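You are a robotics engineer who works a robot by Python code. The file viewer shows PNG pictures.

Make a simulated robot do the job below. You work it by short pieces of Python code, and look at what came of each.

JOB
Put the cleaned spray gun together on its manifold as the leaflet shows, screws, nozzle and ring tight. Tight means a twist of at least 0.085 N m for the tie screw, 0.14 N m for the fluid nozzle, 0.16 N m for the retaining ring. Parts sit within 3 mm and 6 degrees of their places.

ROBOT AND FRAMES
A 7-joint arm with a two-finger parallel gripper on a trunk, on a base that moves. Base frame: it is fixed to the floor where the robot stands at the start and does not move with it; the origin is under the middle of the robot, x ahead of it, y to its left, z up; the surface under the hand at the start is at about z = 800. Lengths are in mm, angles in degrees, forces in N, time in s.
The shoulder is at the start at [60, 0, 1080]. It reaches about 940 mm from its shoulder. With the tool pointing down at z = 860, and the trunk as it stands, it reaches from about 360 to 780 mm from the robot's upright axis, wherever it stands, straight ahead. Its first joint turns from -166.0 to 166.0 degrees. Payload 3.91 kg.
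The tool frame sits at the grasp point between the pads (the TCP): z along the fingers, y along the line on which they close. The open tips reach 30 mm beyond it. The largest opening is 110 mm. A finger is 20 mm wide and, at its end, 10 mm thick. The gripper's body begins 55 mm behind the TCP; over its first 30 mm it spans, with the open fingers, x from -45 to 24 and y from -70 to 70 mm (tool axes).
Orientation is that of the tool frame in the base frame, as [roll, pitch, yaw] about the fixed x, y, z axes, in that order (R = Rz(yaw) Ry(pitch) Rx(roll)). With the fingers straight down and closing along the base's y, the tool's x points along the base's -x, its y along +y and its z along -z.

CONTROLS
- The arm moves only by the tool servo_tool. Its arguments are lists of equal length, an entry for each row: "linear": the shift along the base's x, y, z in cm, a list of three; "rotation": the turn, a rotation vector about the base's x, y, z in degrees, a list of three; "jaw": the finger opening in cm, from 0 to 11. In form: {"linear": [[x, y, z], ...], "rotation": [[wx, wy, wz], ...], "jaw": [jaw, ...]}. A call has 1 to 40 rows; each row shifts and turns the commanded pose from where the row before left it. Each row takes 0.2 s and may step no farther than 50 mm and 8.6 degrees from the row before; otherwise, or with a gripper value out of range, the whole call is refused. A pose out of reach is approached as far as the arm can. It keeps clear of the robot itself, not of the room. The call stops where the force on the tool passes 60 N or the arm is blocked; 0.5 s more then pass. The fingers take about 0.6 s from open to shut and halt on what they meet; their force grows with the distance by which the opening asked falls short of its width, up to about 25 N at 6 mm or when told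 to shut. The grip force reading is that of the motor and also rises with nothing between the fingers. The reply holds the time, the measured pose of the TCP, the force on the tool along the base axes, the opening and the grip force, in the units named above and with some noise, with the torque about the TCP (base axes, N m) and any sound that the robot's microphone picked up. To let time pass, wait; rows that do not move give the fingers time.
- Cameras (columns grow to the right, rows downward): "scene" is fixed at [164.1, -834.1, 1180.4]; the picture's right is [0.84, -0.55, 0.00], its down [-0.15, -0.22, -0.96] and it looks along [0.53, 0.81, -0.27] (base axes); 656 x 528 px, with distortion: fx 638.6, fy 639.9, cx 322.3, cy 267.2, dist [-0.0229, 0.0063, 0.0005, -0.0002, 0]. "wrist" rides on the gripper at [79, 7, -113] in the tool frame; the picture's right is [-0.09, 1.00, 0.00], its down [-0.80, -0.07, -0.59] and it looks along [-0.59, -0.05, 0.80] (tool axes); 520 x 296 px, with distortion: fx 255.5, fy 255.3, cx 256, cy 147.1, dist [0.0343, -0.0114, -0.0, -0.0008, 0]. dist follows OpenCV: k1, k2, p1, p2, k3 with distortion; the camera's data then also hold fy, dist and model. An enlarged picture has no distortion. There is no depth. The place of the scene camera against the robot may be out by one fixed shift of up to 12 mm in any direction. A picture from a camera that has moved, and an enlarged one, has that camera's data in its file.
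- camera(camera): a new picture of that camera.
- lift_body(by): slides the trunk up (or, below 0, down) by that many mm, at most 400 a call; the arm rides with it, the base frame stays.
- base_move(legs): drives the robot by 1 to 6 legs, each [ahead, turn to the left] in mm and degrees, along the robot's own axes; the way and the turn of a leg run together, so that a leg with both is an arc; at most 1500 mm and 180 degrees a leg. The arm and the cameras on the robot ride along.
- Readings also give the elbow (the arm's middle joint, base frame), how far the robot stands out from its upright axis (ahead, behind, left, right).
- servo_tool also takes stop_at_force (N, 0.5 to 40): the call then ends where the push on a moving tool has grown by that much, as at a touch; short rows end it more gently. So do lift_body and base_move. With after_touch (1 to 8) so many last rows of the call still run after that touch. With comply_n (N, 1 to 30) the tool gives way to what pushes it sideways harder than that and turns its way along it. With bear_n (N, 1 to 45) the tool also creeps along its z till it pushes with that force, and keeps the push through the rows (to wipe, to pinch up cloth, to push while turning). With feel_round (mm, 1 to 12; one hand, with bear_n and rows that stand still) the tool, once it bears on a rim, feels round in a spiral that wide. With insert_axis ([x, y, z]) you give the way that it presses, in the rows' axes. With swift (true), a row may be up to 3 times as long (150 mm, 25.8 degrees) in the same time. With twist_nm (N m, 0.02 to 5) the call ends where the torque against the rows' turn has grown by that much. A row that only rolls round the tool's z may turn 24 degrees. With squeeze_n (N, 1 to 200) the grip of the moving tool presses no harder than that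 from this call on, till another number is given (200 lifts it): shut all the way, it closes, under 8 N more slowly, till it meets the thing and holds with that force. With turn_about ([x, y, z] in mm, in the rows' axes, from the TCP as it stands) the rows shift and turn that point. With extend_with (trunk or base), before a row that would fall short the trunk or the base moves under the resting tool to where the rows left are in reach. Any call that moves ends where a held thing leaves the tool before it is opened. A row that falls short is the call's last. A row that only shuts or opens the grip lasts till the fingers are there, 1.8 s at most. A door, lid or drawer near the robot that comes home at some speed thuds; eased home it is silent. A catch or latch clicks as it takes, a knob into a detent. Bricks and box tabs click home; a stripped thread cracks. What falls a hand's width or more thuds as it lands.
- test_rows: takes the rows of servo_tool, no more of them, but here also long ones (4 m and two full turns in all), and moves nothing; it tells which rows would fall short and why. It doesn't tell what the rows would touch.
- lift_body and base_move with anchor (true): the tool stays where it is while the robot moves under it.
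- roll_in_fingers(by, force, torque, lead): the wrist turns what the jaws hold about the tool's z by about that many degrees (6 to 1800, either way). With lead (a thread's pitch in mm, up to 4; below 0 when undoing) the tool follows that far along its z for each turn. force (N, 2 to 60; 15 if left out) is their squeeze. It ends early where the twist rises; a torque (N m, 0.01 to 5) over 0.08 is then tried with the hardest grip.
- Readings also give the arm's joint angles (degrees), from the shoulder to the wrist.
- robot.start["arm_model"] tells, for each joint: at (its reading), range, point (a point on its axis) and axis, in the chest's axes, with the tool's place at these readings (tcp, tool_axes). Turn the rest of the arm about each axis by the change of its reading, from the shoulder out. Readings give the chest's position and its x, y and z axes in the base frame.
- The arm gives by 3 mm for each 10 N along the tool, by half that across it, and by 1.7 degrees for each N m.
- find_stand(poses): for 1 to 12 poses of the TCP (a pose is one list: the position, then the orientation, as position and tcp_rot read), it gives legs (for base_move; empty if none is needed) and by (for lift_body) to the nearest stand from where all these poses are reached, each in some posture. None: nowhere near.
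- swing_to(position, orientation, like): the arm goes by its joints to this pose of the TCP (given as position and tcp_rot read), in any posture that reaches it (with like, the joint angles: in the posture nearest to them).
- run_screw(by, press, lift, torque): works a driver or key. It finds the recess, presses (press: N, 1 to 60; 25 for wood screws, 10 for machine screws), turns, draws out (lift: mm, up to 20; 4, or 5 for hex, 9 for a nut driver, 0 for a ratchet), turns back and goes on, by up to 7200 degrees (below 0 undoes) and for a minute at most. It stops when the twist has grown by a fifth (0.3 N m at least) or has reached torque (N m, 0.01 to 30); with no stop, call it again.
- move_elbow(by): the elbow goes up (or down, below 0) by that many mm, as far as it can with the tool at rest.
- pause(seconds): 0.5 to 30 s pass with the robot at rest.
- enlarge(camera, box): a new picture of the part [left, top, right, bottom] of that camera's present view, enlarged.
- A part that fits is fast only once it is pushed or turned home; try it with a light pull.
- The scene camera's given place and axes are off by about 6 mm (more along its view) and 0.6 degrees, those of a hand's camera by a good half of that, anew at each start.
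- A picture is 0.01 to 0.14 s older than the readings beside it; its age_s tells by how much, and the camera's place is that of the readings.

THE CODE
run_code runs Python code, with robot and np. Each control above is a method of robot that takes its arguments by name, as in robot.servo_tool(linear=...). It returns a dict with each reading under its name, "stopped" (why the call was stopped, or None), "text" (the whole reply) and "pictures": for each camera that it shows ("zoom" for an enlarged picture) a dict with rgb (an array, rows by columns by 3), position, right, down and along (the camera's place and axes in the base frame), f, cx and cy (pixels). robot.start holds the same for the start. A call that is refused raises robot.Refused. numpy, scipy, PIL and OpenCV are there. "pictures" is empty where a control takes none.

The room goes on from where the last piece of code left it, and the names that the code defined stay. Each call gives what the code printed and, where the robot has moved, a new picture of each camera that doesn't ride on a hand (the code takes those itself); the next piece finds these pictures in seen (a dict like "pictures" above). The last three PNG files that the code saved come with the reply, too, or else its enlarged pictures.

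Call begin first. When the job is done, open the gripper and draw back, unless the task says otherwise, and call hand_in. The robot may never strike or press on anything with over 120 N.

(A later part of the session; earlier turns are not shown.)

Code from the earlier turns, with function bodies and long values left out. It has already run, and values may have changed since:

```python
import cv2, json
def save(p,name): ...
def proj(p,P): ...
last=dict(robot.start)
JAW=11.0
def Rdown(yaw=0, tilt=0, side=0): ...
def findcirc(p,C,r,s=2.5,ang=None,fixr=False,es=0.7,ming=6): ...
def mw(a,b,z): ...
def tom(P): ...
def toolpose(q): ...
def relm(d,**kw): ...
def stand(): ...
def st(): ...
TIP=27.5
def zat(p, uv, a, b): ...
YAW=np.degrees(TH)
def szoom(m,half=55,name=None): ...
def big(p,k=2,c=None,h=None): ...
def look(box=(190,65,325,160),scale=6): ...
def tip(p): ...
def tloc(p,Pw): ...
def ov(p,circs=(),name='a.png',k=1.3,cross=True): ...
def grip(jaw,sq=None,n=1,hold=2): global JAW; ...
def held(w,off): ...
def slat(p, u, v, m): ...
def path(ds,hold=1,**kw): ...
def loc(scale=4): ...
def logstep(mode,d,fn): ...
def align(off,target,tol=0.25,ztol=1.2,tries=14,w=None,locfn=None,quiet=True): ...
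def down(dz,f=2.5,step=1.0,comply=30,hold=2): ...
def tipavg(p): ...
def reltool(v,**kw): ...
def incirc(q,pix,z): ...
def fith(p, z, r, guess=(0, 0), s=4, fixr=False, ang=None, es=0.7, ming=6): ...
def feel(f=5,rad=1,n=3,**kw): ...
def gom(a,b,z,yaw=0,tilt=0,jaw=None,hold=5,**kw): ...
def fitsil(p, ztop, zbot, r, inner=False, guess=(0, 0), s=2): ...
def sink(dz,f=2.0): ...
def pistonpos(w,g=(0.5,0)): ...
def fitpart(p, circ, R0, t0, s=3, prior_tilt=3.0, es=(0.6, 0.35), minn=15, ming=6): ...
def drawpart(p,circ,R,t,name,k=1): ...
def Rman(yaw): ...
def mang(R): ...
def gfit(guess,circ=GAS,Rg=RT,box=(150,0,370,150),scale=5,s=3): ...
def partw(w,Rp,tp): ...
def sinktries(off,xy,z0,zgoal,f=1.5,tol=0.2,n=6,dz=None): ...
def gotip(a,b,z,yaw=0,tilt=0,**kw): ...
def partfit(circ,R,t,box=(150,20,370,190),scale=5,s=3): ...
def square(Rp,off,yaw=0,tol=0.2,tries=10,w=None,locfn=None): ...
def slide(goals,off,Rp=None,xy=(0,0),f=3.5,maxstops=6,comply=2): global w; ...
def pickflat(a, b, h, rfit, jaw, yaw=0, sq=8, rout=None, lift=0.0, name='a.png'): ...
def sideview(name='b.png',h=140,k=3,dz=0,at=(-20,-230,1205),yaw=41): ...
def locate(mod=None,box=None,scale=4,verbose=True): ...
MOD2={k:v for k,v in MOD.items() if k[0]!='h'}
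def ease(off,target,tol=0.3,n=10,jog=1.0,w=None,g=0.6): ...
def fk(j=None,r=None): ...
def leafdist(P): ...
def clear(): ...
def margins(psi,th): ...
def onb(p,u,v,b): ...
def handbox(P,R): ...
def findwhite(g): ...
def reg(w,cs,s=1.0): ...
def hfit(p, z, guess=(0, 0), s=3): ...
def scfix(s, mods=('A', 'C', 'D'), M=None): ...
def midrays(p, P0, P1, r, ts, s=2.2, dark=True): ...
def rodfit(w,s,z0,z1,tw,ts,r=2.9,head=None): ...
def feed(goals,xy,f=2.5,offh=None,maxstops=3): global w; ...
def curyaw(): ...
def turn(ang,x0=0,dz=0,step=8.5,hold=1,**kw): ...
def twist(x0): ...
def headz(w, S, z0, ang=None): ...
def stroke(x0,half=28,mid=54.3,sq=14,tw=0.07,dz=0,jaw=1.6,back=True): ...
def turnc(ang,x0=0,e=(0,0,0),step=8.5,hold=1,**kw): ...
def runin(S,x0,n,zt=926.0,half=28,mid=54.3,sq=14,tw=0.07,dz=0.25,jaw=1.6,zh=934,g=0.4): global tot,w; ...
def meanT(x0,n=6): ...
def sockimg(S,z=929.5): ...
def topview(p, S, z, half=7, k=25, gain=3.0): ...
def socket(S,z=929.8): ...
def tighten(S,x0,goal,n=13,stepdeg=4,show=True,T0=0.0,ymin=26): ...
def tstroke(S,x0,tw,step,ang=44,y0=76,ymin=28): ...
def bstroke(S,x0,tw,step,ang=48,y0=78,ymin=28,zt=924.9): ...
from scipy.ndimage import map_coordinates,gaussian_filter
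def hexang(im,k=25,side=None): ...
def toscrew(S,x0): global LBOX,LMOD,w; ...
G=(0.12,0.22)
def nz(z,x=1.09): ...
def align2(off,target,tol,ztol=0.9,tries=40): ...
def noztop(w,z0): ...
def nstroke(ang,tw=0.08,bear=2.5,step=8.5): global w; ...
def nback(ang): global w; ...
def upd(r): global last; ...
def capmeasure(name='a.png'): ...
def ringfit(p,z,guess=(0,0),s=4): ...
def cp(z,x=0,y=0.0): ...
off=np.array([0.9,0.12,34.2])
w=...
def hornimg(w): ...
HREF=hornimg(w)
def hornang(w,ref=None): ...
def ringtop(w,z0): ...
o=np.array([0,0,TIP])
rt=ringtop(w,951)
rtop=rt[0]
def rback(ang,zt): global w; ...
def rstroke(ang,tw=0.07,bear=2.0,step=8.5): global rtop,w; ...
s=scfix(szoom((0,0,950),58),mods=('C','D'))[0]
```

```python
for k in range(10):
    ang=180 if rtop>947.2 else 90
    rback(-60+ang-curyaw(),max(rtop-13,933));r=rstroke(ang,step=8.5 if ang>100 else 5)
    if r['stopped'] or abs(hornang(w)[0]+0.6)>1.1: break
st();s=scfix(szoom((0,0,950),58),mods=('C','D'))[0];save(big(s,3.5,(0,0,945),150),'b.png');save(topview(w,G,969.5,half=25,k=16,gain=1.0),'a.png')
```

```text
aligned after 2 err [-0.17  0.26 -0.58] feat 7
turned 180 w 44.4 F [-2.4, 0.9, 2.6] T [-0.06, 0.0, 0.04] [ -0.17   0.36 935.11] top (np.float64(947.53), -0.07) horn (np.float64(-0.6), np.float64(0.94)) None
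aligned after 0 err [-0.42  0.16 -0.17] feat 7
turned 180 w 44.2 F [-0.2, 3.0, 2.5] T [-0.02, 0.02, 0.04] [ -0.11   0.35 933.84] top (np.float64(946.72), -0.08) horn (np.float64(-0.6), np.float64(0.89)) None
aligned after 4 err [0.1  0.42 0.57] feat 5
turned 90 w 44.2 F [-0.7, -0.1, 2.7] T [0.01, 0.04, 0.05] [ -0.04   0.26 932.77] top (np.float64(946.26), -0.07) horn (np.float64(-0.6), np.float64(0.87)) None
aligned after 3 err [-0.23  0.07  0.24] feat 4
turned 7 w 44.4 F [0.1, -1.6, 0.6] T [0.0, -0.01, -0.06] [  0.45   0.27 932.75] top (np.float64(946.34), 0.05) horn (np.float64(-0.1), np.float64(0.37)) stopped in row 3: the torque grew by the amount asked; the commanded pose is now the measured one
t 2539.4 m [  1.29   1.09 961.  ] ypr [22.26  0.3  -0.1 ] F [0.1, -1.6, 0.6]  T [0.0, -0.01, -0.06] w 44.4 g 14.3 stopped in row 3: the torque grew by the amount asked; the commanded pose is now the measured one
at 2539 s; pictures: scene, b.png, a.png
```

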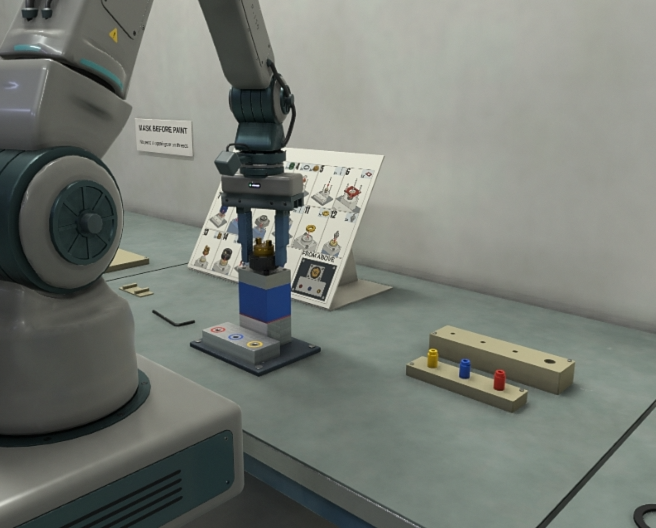

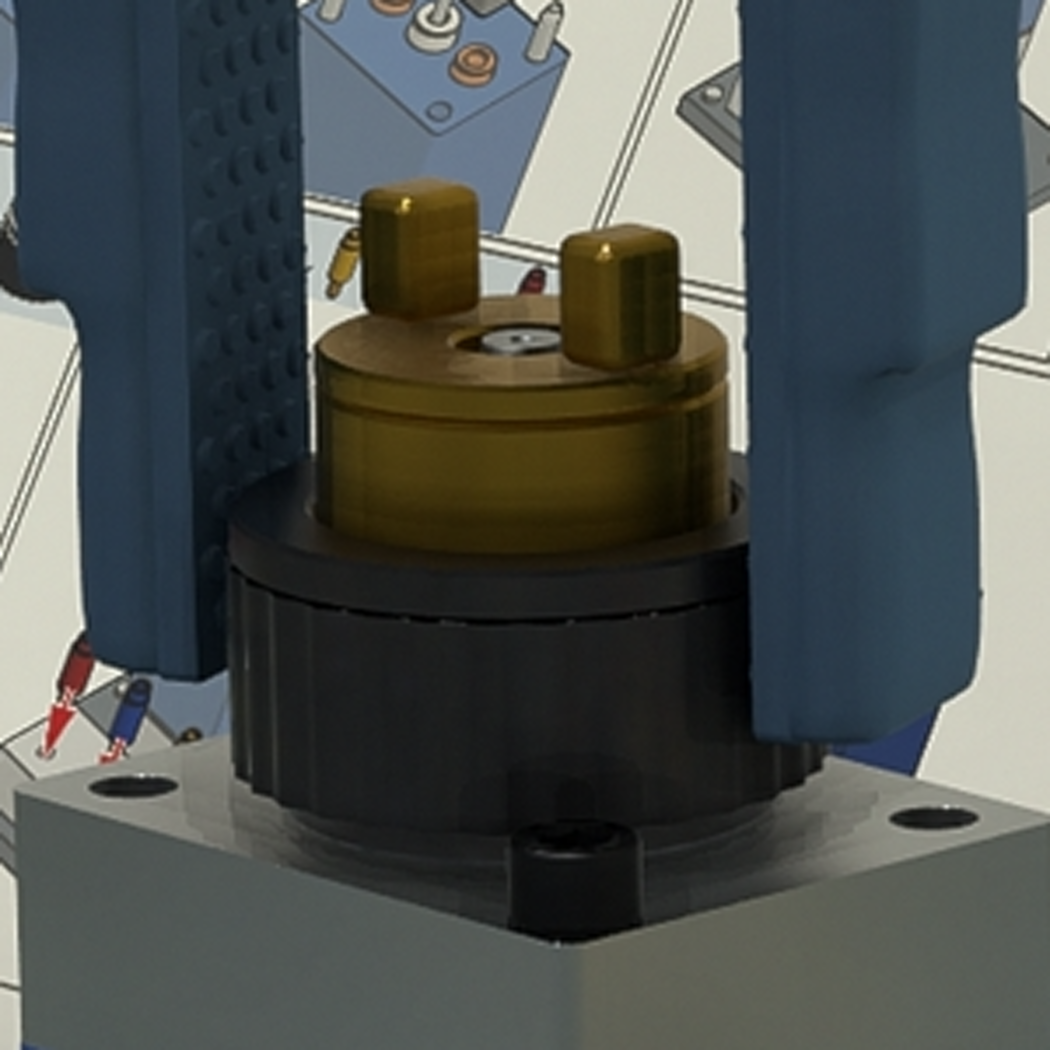

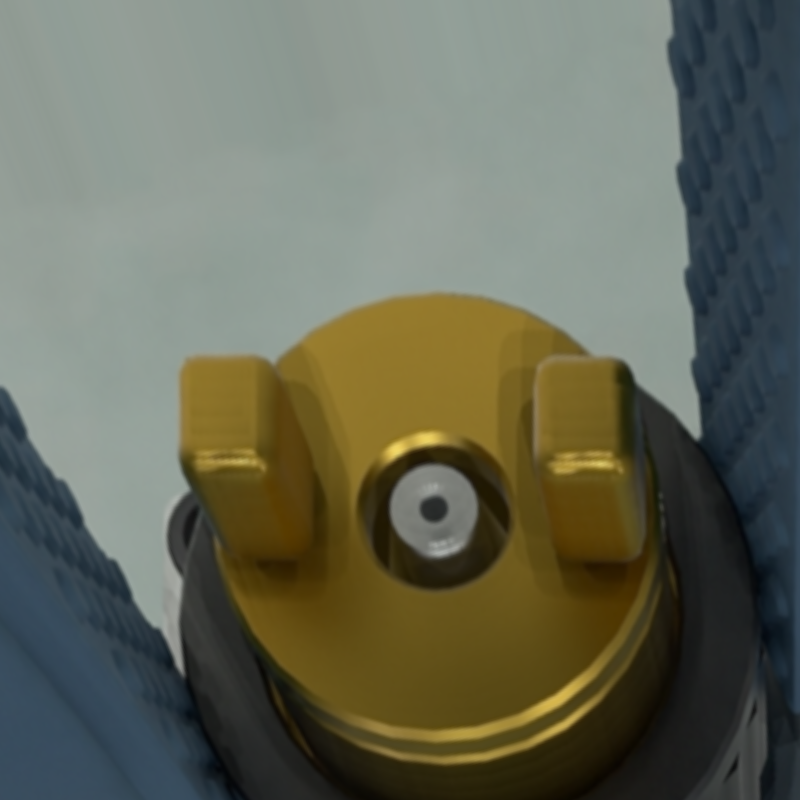

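```python
grip(0,sq=200,hold=1);Tb,F=meanT(0,6);print('base %.3f'%Tb,F,last['width'],curyaw());ims=[hornimg(loc())]
for goal in (0.11,0.15,0.19):
    y0=curyaw();r=turnc(-40,0,step=1.2,hold=0,twist_nm=max(0.04,goal-Tb));Te=last['ft_torque'][2];Tb,F=meanT(0,6);w=loc();ims.append(hornimg(w))
    print('goal',goal,'turned %.1f yaw %.1f Tend %.2f rest %.3f'%(y0-curyaw(),curyaw(),Te,Tb),F,last['width'],'STOP' if r['stopped'] else '-',ringtop(w,946.2))
    if not r['stopped']: break
save(np.hstack(ims),'a.png');s=scfix(szoom((0,0,950),58),mods=('C','D'))[0];save(big(s,3.5,(0,0,945),150),'b.png')
```

```text
base -0.025 [ 0.14 -0.42  0.27] 44.2 22.158540954001694
goal 0.11 turned 3.7 yaw 18.5 Tend -0.01 rest 0.022 [-0.78  0.1   0.14] 44.2 STOP (np.float64(946.5), 0.02)
goal 0.15 turned 1.2 yaw 17.3 Tend -0.03 rest -0.035 [-0.18 -0.47  0.25] 44.2 STOP (np.float64(946.48), 0.04)
goal 0.19 turned 9.6 yaw 7.7 Tend -0.27 rest -0.220 [-0.44  0.2   0.18] 44.2 STOP (np.float64(946.52), 0.0)
at 2553 s; pictures: scene, a.png, b.png
```

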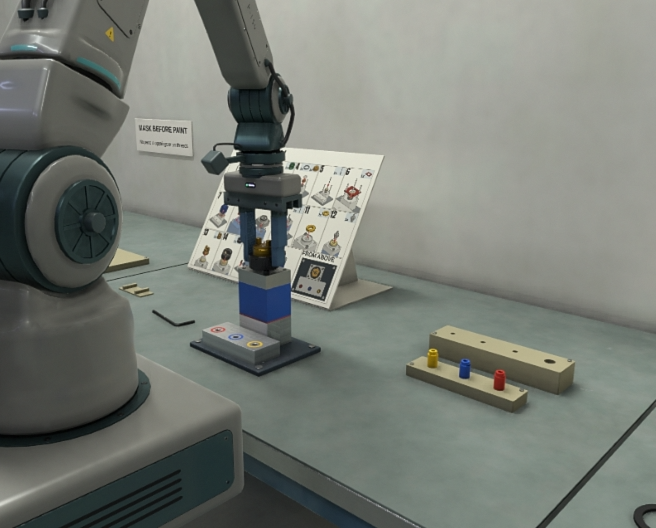

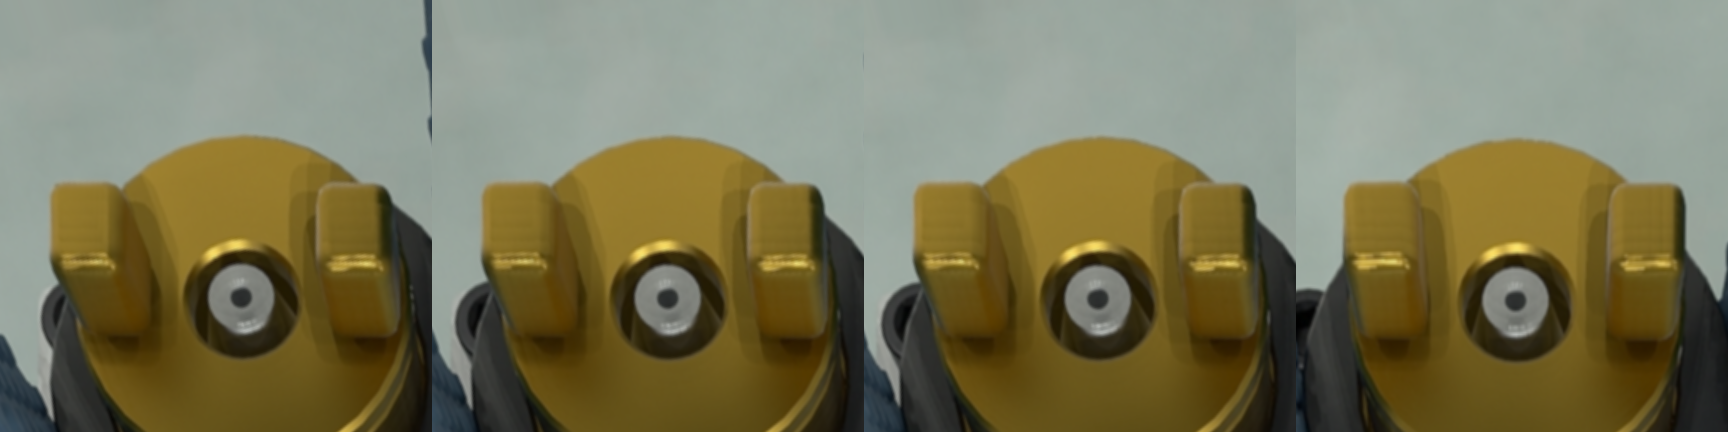

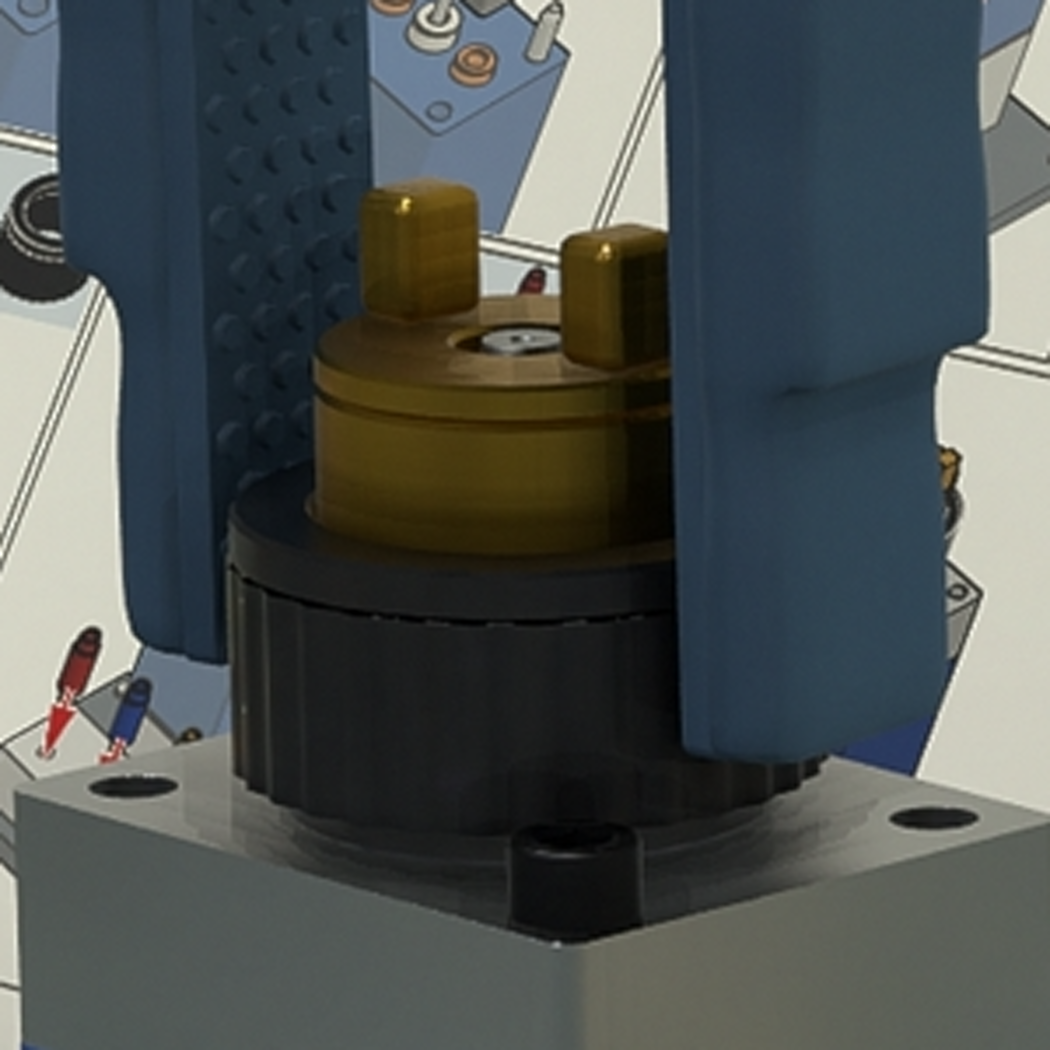

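```python
for k in range(8):
    y0=curyaw();r=turnc(-1.2,0,step=0.6,hold=0);Te=[last['ft_torque'][2]]
    for i in range(3): upd(robot.servo_tool(linear=[[0,0,0]],rotation=[[0,0,0]],jaw=[JAW]));Te.append(last['ft_torque'][2])
    print('turned %.1f yaw %.1f'%(y0-curyaw(),curyaw()),Te,last['width'])
    if np.mean(Te)>0.21: break
w=loc();save(topview(w,G,969.5,half=25,k=16,gain=1.0),'a.png')
```

```text
turned 0.7 yaw 7.0 [0.26, 0.29, 0.27, 0.23] 44.2
at 2555 s; pictures: scene, a.png
```

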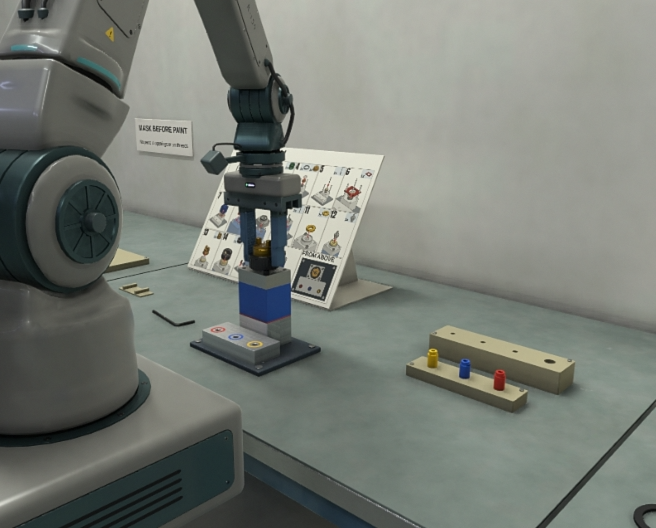

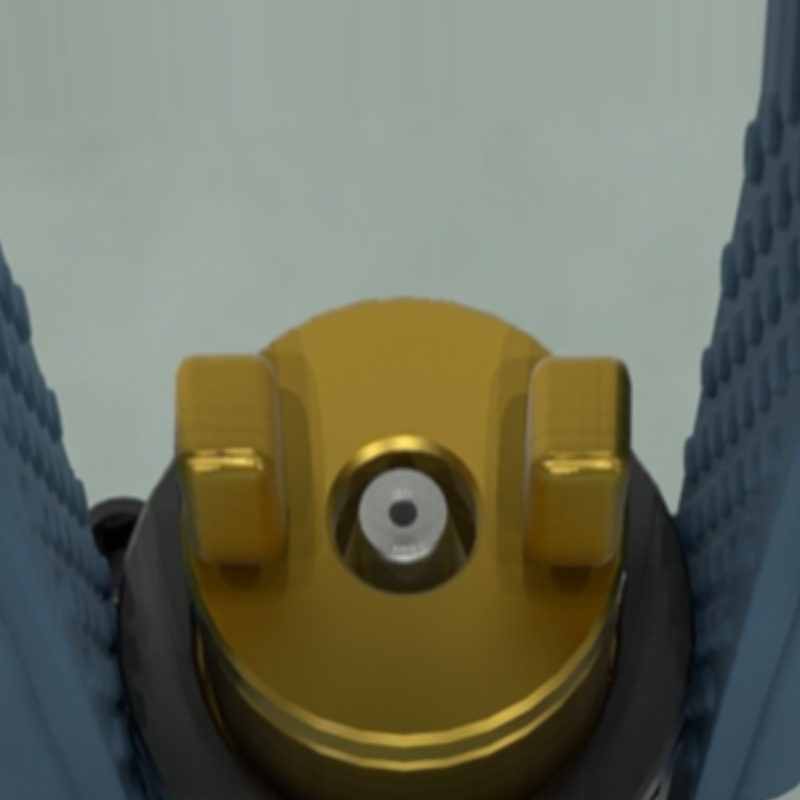

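```python
grip(5.6,hold=2);upd(robot.lift_body(by=30));relm((0,0,45),step=15,hold=1)
gom(-10,0,1040,0,0);w=loc(5);save(w,'a.png')
s=scfix(szoom((0,0,950),58),mods=('C','D'))[0];save(big(s,2.5,(0,0,935),200),'b.png')
gom(20,-220,1040,0,0,jaw=3.0,hold=1)
r=upd(robot.base_move(legs=[[-115,0]]));print(r['stopped'],stand());st()
```

```text
None (np.float64(-571.3662706388606), np.float64(-168.84191513967212), np.float64(-0.04145904599834971))
t 2563.9 m [ -91.   -220.12 1042.9 ] ypr [ 0.36 -0.    0.2 ] F [-0.2, 0.5, 0.1]  T [0.01, -0.02, -0.05] w 30.0 g 0.0
at 2564 s; pictures: scene, a.png, b.png
```

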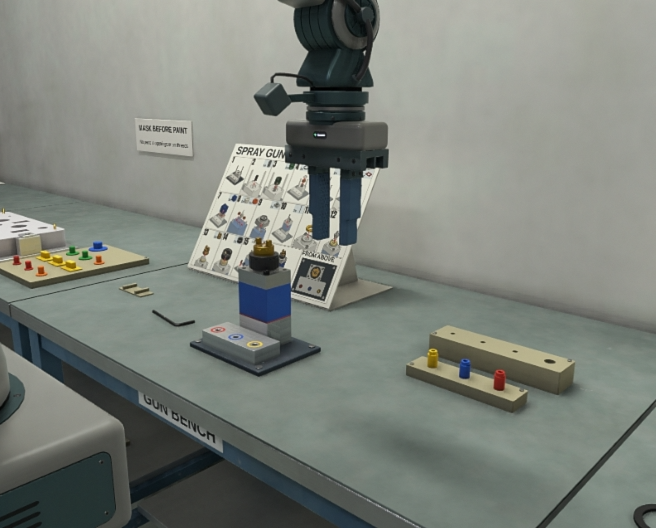

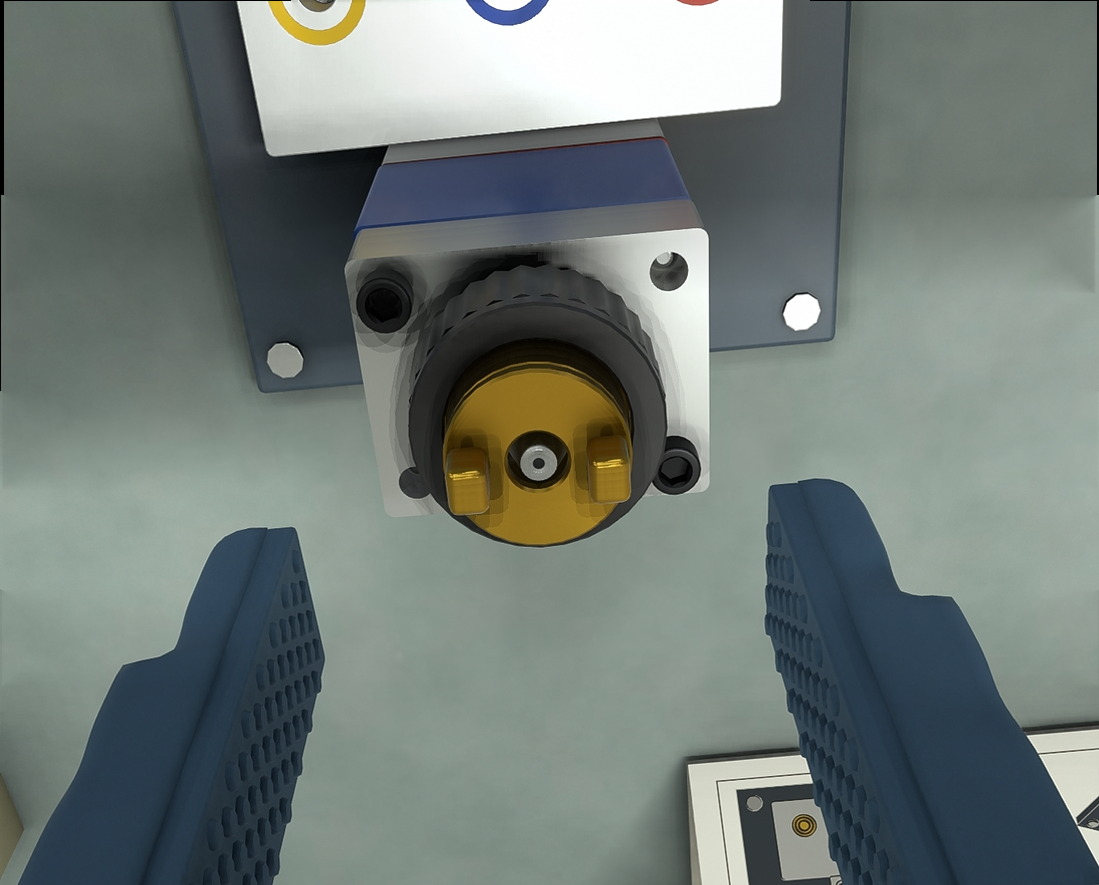

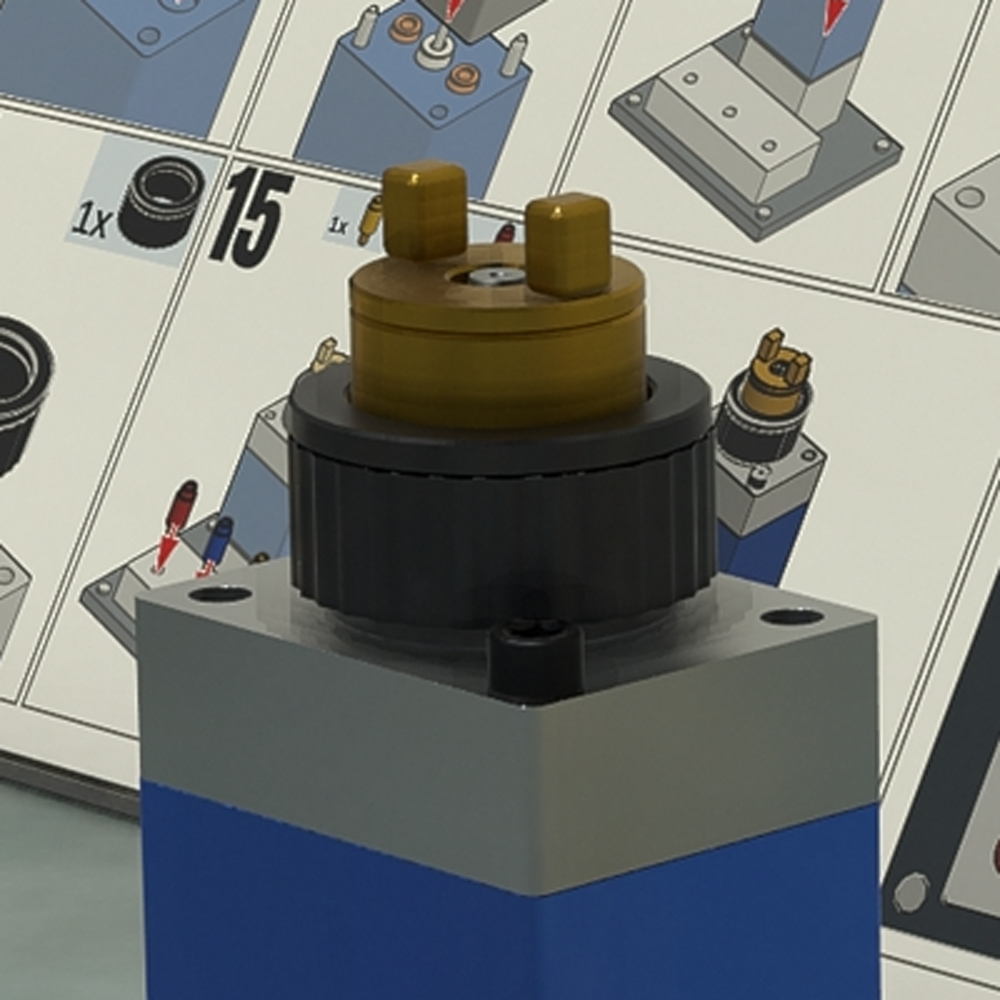

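```python
TL=20
gom(70,-250,960,0,0,hold=1);gotip(72,-250,862,0,TL,step=15);st();print(last['joint angles'],last['elbow'])
p=look((190,50,325,160));print(tip(p));save(p,'a.png')
for r_ in (2.9,5.3): 
    o_=findcirc(p,mw(80,-250,840),r_,4)
    if o_: print(tom(o_['C']),o_['r'],o_['n'],o_['sd'])
s=szoom((80,-250,835));ov(big(s,3,(80,-250,840),140),[(80,-250,840,5.5),(80,-250,834.5,7),(80,-250,817.5,7)],'b.png',k=1)
```

```text
t 2568.5 m [  64.21 -248.91  884.4 ] ypr [-0.14 20.   -0.  ] F [-0.1, 0.2, -0.9] [0.1, 0.05, -0.01] T [0.01, 0.01, 0.02] w 30.0 g 0.0 
[10.3, 43.9, 2.0, 103.3, 7.0, 13.1, -15.2] [431.5, -280.3, 1351.2]
[  75.18 -249.88  858.83]
[  80.5  -250.38  840.  ] 2.9675799844912913 60 0.019718896179120027
[  80.49 -250.37  840.  ] 5.483835124821938 54 0.031007159158775853
at 2568 s; pictures: scene, a.png, b.png
```

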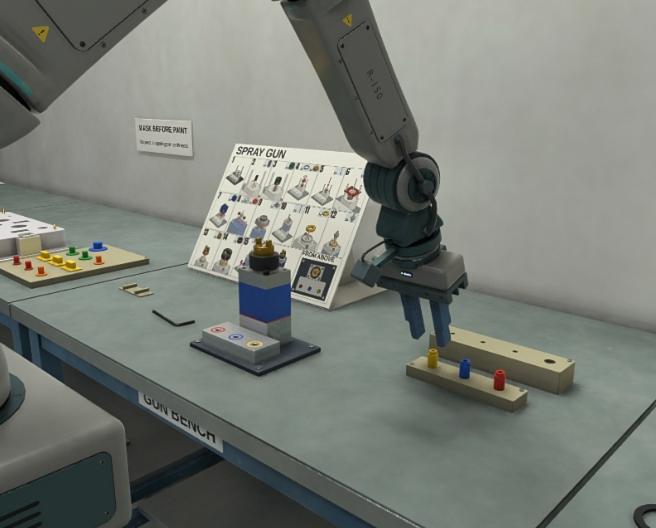

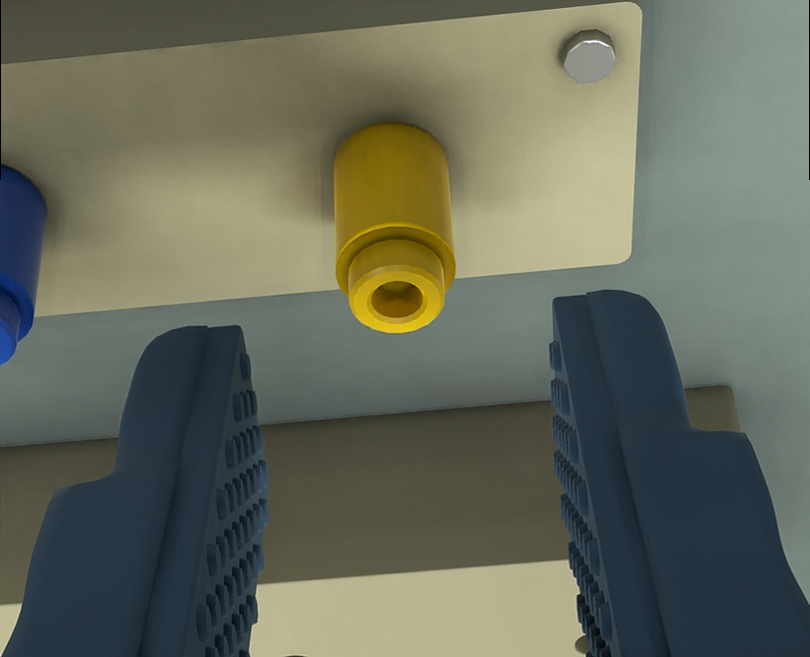

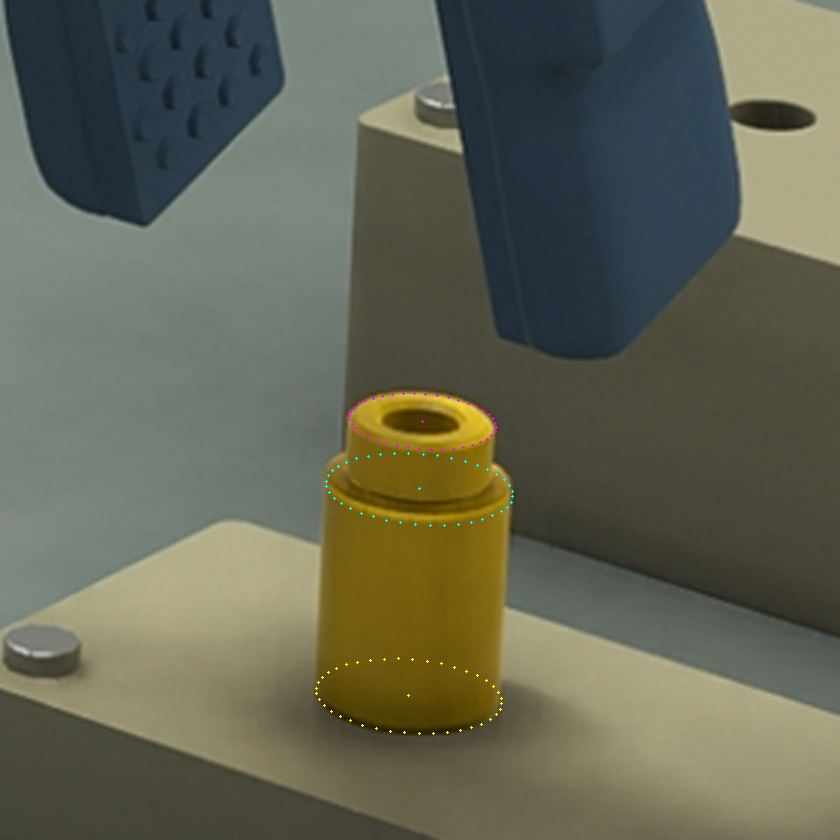

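```python
upd(robot.lift_body(by=-70,anchor=True));print(last['joint angles'],last['trunk travel left (down, up)']);st()
def fittop(p,C,s=3):
    o_=findcirc(p,mw(*C),2.96,s);return tom(o_['C']),o_['r'],o_['n']
def pickfit(a,b):
    global off,FR
    gotip(a-3,b,853,0,TL,jaw=2.8,step=12);p=look((190,50,325,170));C,_,_=fittop(p,(a,b,840),4)
    e=C+[0.5,0,2]-tip(p);relm(e,step=4,hold=3,stop_at_force=3)
    p=look((190,50,325,170));C,_,_=fittop(p,C);e=C+[2.0,0,-15.3]-tip(p);relm(e,step=3,hold=4,stop_at_force=3)
    for i in range(5):
        p=look((190,50,325,170));C,rr,n=fittop(p,C);e=C+[2.0,0,-15.3]-tip(p);print(C,'err',e,rr,n)
        if abs(e[0])<1.5 and abs(e[1])<0.5 and abs(e[2])<1.3: break
        path([(e[0]*0.6,e[1]*0.6,2.5),(0,0,-2.5+e[2]*0.5)],hold=3,stop_at_force=3)
    grip(2.0,hold=0);grip(0,sq=200,hold=2);st()
    p=look((190,50,325,170));C,rr,n=fittop(p,C);P,R=toolpose(p);offtop=tloc(p,mw(*C));FR=R.inv()*Rman(0);print('top in tool',offtop)
    return offtop,p
offtop,p=pickfit(80,-250)
r=path([(0,0,2)]*12,hold=2,stop_at_force=8);st();p=look((190,50,325,170));save(p,'a.png')
m=tip(p);save(big(szoom(m),3,m,140),'b.png')
```

```text
[9.2, 36.3, 0.5, 103.1, 7.1, 21.0, -14.6] [-479.0, 131.0]
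t 2570.1 m [  64.67 -249.54  886.  ] ypr [-0.14 20.   -0.  ] F [-0.1, 1.0, 0.5]  T [-0.04, -0.03, -0.01] w 30.0 g 0.2 
[  79.94 -250.54  840.  ] err [-1.97 -0.38  0.86] 2.9500290752903973 60
[  79.14 -249.91  840.  ] err [ 0.12  0.11 -0.3 ] 2.9531257395762753 60
t 2578.0 m [  72.16 -248.79  851.7 ] ypr [ 0.26 20.   -0.  ] F [0.5, -1.3, 0.3] [-0.02, -0.19, -0.2] T [-0.01, -0.02, -0.02] w 12.6 g 24.8 
top in tool [-3.47  0.1  12.46]
t 2581.0 m [  73.32 -248.67  873.1 ] ypr [ 0.26 20.   -0.1 ] F [0.5, 0.3, -0.5] [0.27, -0.33, -0.23] T [0.02, 0.02, -0.04] w 12.6 g 25.1
at 2581 s; pictures: scene, a.png, b.png
```

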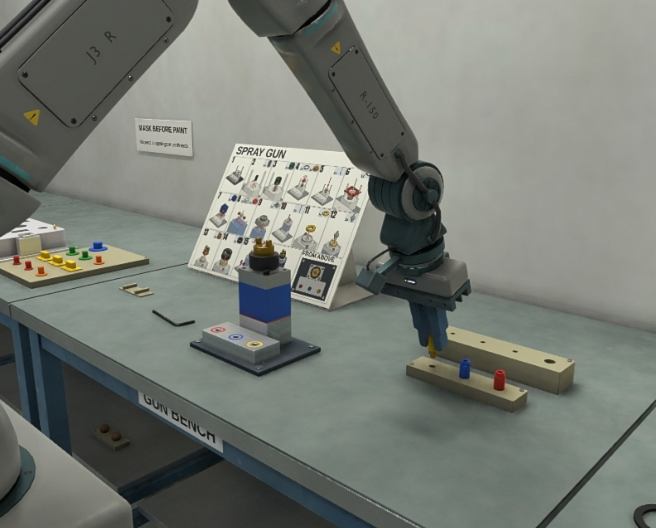

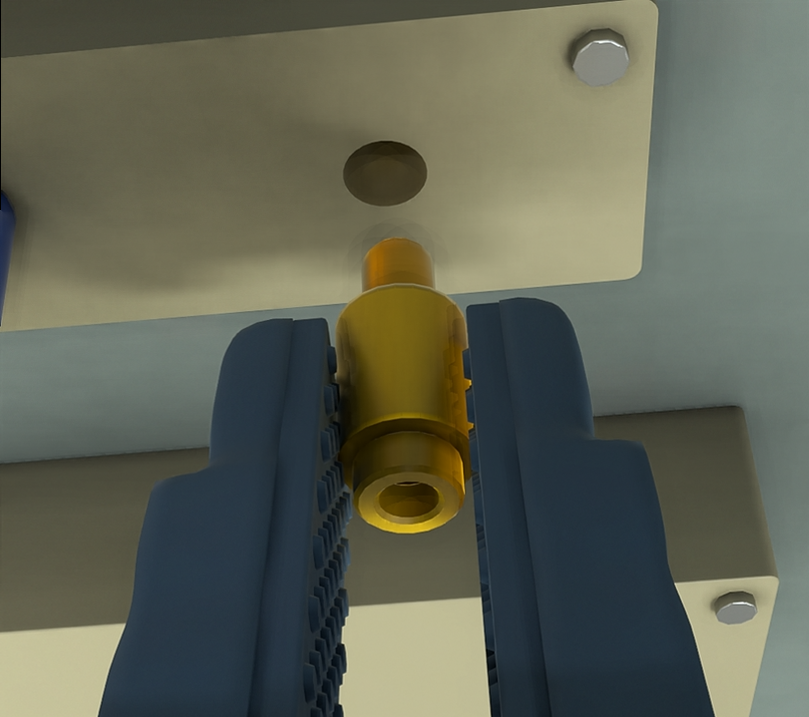

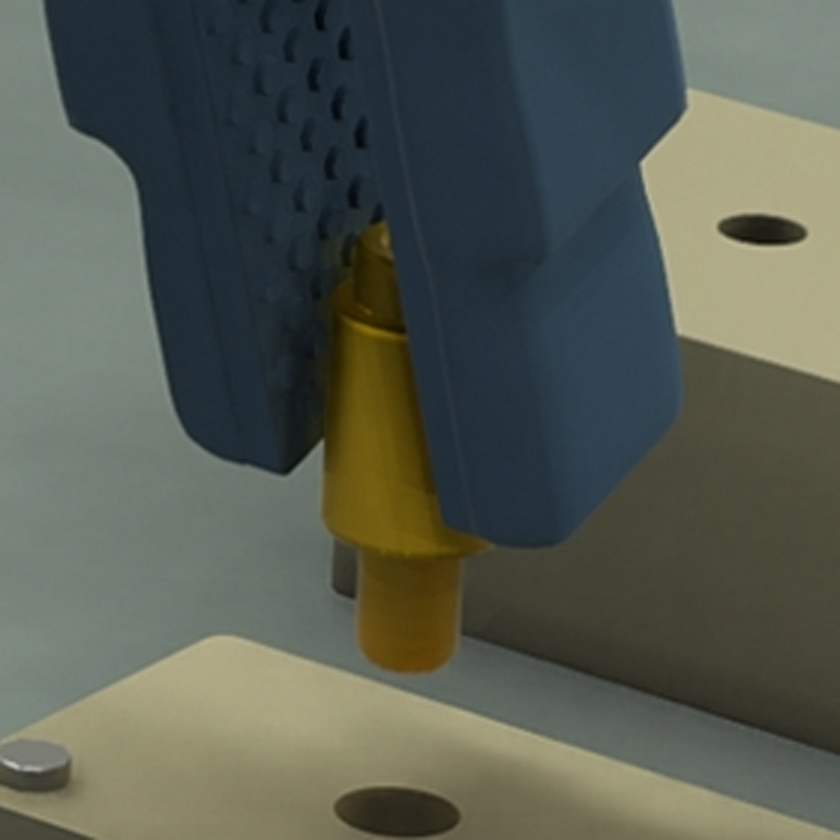

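```python
dn=FR.apply([0,0,-1]);off=offtop+34*dn
def gopart(off,target,tilt=TL,**kw):
    v=Rdown(YAW,tilt).apply(off);m=tom(mw(*target)-v);return gom(*m,0,tilt,**kw)
relm((0,0,40),step=20,hold=0);gopart(off,(-75,-150,880),hold=0);gopart(off,(-62,-42,862),step=20,hold=3);st()
LMOD={k:MOD2[k] for k in MOD2};LBOX=(150,0,400,150);w=loc();print(held(w,off),list(w['obs']))
e=np.array([-58,-42,838])-held(w,off);relm(e,step=5,hold=4,stop_at_force=3);w=loc(5);print(held(w,off),list(w['obs']))
PH={}
for k,b_ in(('y',-42),('b',0),('r',42)):
    o_=findcirc(w,mw(-58,b_,831.5),4.2,1.0)
    if o_: print(k,tom(o_['C']),o_['r'],o_['n'],o_['sd'])
def fitcircs(w): return [(*held(w,offtop),5.5),(*held(w,offtop+22.5*dn),7),(*held(w,off),4)]
tp=held(w,off);s=szoom((-58,-42,845))
ov(big(s,4,(-58,-42,845),110),fitcircs(w)+[(-58,-42,831.9,10.93),(-58,-42,831.5,4.2)],'b.png',k=1)
ov(big(w,2.5,(-58,-42,845),170),fitcircs(w)+[(-58,-42,831.9,10.93),(-58,-42,831.5,4.2)],'a.png',k=1)
```

```text
t 2585.4 m [-70.6  -41.14 903.9 ] ypr [ 0.26 20.   -0.1 ] F [0.0, 0.5, -0.4] [0.18, 0.09, -0.22] T [0.03, 0.04, 0.01] w 12.6 g 25.0 
[-61.39 -41.89 858.63] ['yo', 'bo', 'ro', 'yi', 'bi', 'ri', 'rv1', 'rv4']
[-60.17 -41.25 836.26] ['yo', 'bo', 'ro', 'yi', 'bi', 'ri', 'rv1', 'rv4']
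y [-57.7  -42.01 831.5 ] 4.513303057109246 36 0.057773792345442956
b [-57.89   0.05 831.5 ] 4.401921099108141 60 0.05097640052360517
r [-57.86  42.11 831.5 ] 4.450280439365341 55 0.059776897821350546
at 2587 s; pictures: scene, b.png, a.png
```

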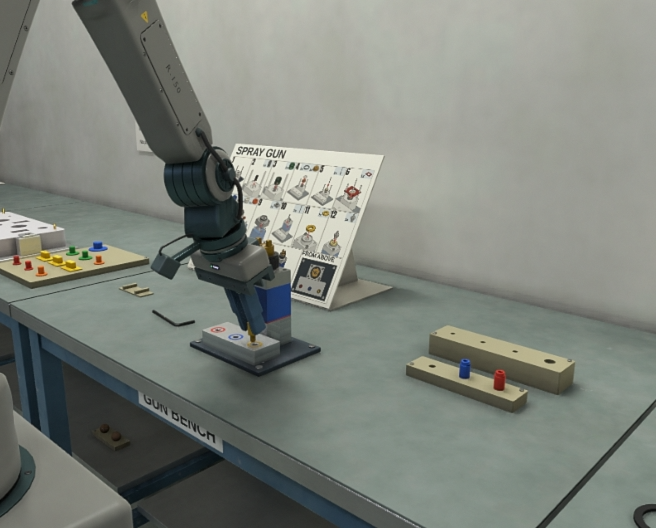

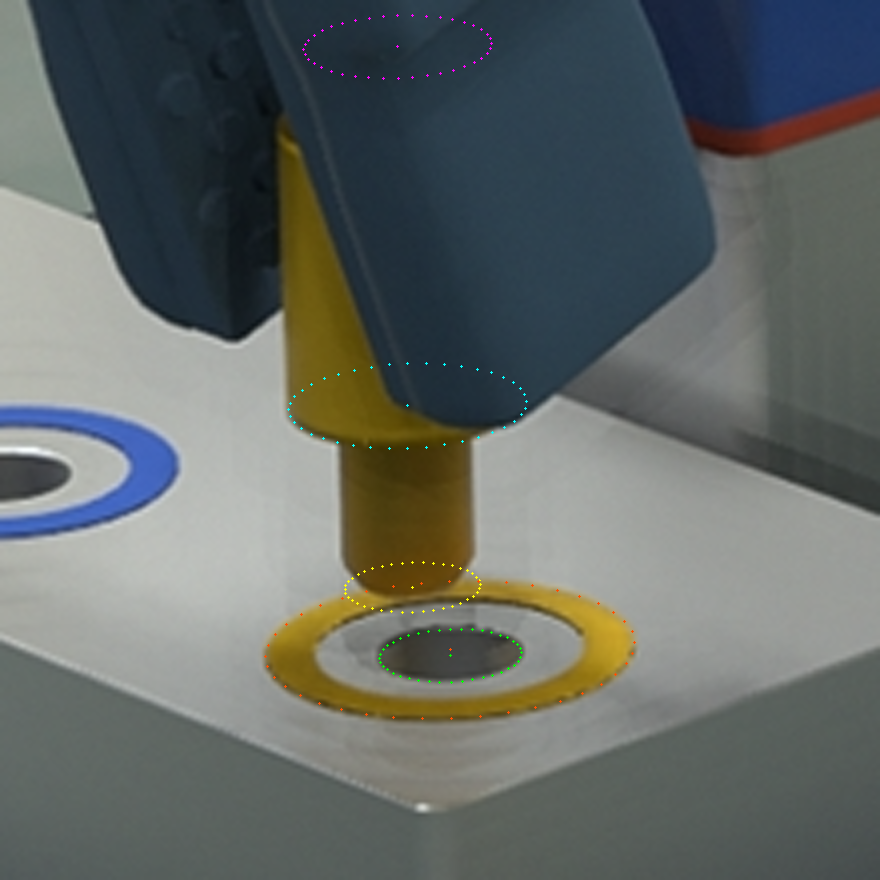

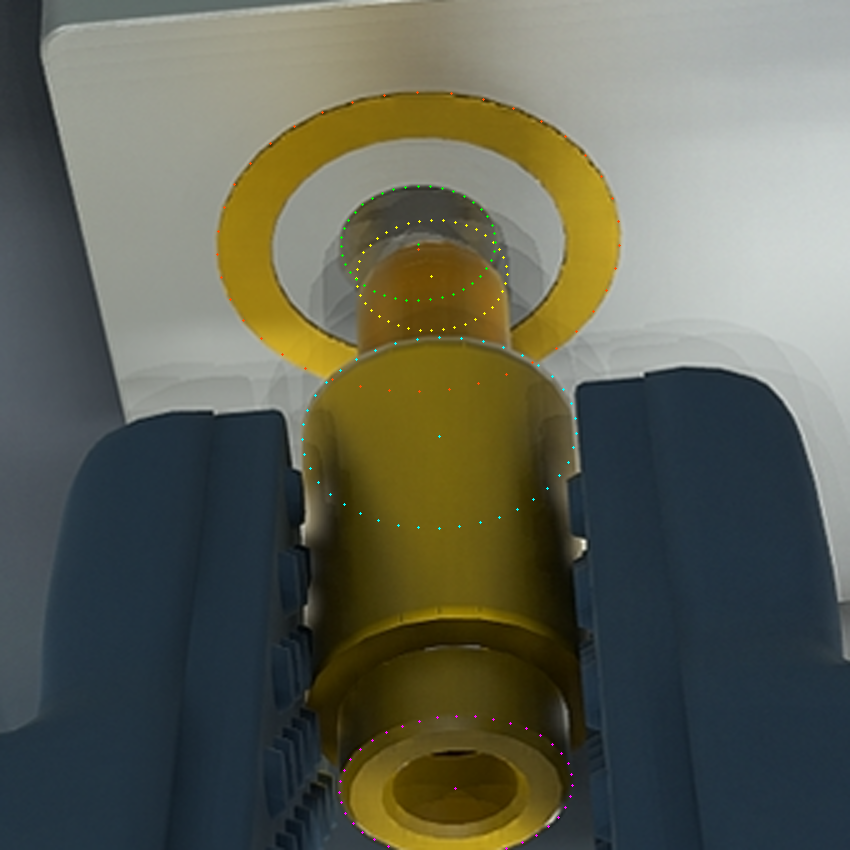

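```python
off=offtop+33.6*dn+FR.apply([-0.3,0,0]);LBOX=(200,20,400,130)
w=align2(off,(-57.9,-42,833.3),0.35)
r=sink(held(w,off)[2]-819,2.5);upd(robot.pause(seconds=0.5));w=loc();print(held(w,off),list(w['obs']));st()
save(big(szoom((-58,-42,845)),4,(-58,-42,843),110),'b.png');save(big(w,2),'a.png')
```

```text
aligned after 1 err [-0.24 -0.24  0.15] feat 7
   >> heard snap
   >> text: heard: snap
STOPPED the force on the tool changed by as much as was asked; the commanded pose is now
[-58.02 -41.95 820.76] ['yo', 'bo', 'ro', 'bi', 'ri', 'rv1']
t 2590.6 m [-65.94 -41.04 865.  ] ypr [ 0.26 20.   -0.1 ] F [-0.1, -1.3, 2.6] [-0.6, -1.39, 0.89] T [-0.01, 0.04, -0.03] w 12.6 g 25.0
at 2591 s; pictures: scene, b.png, a.png
```

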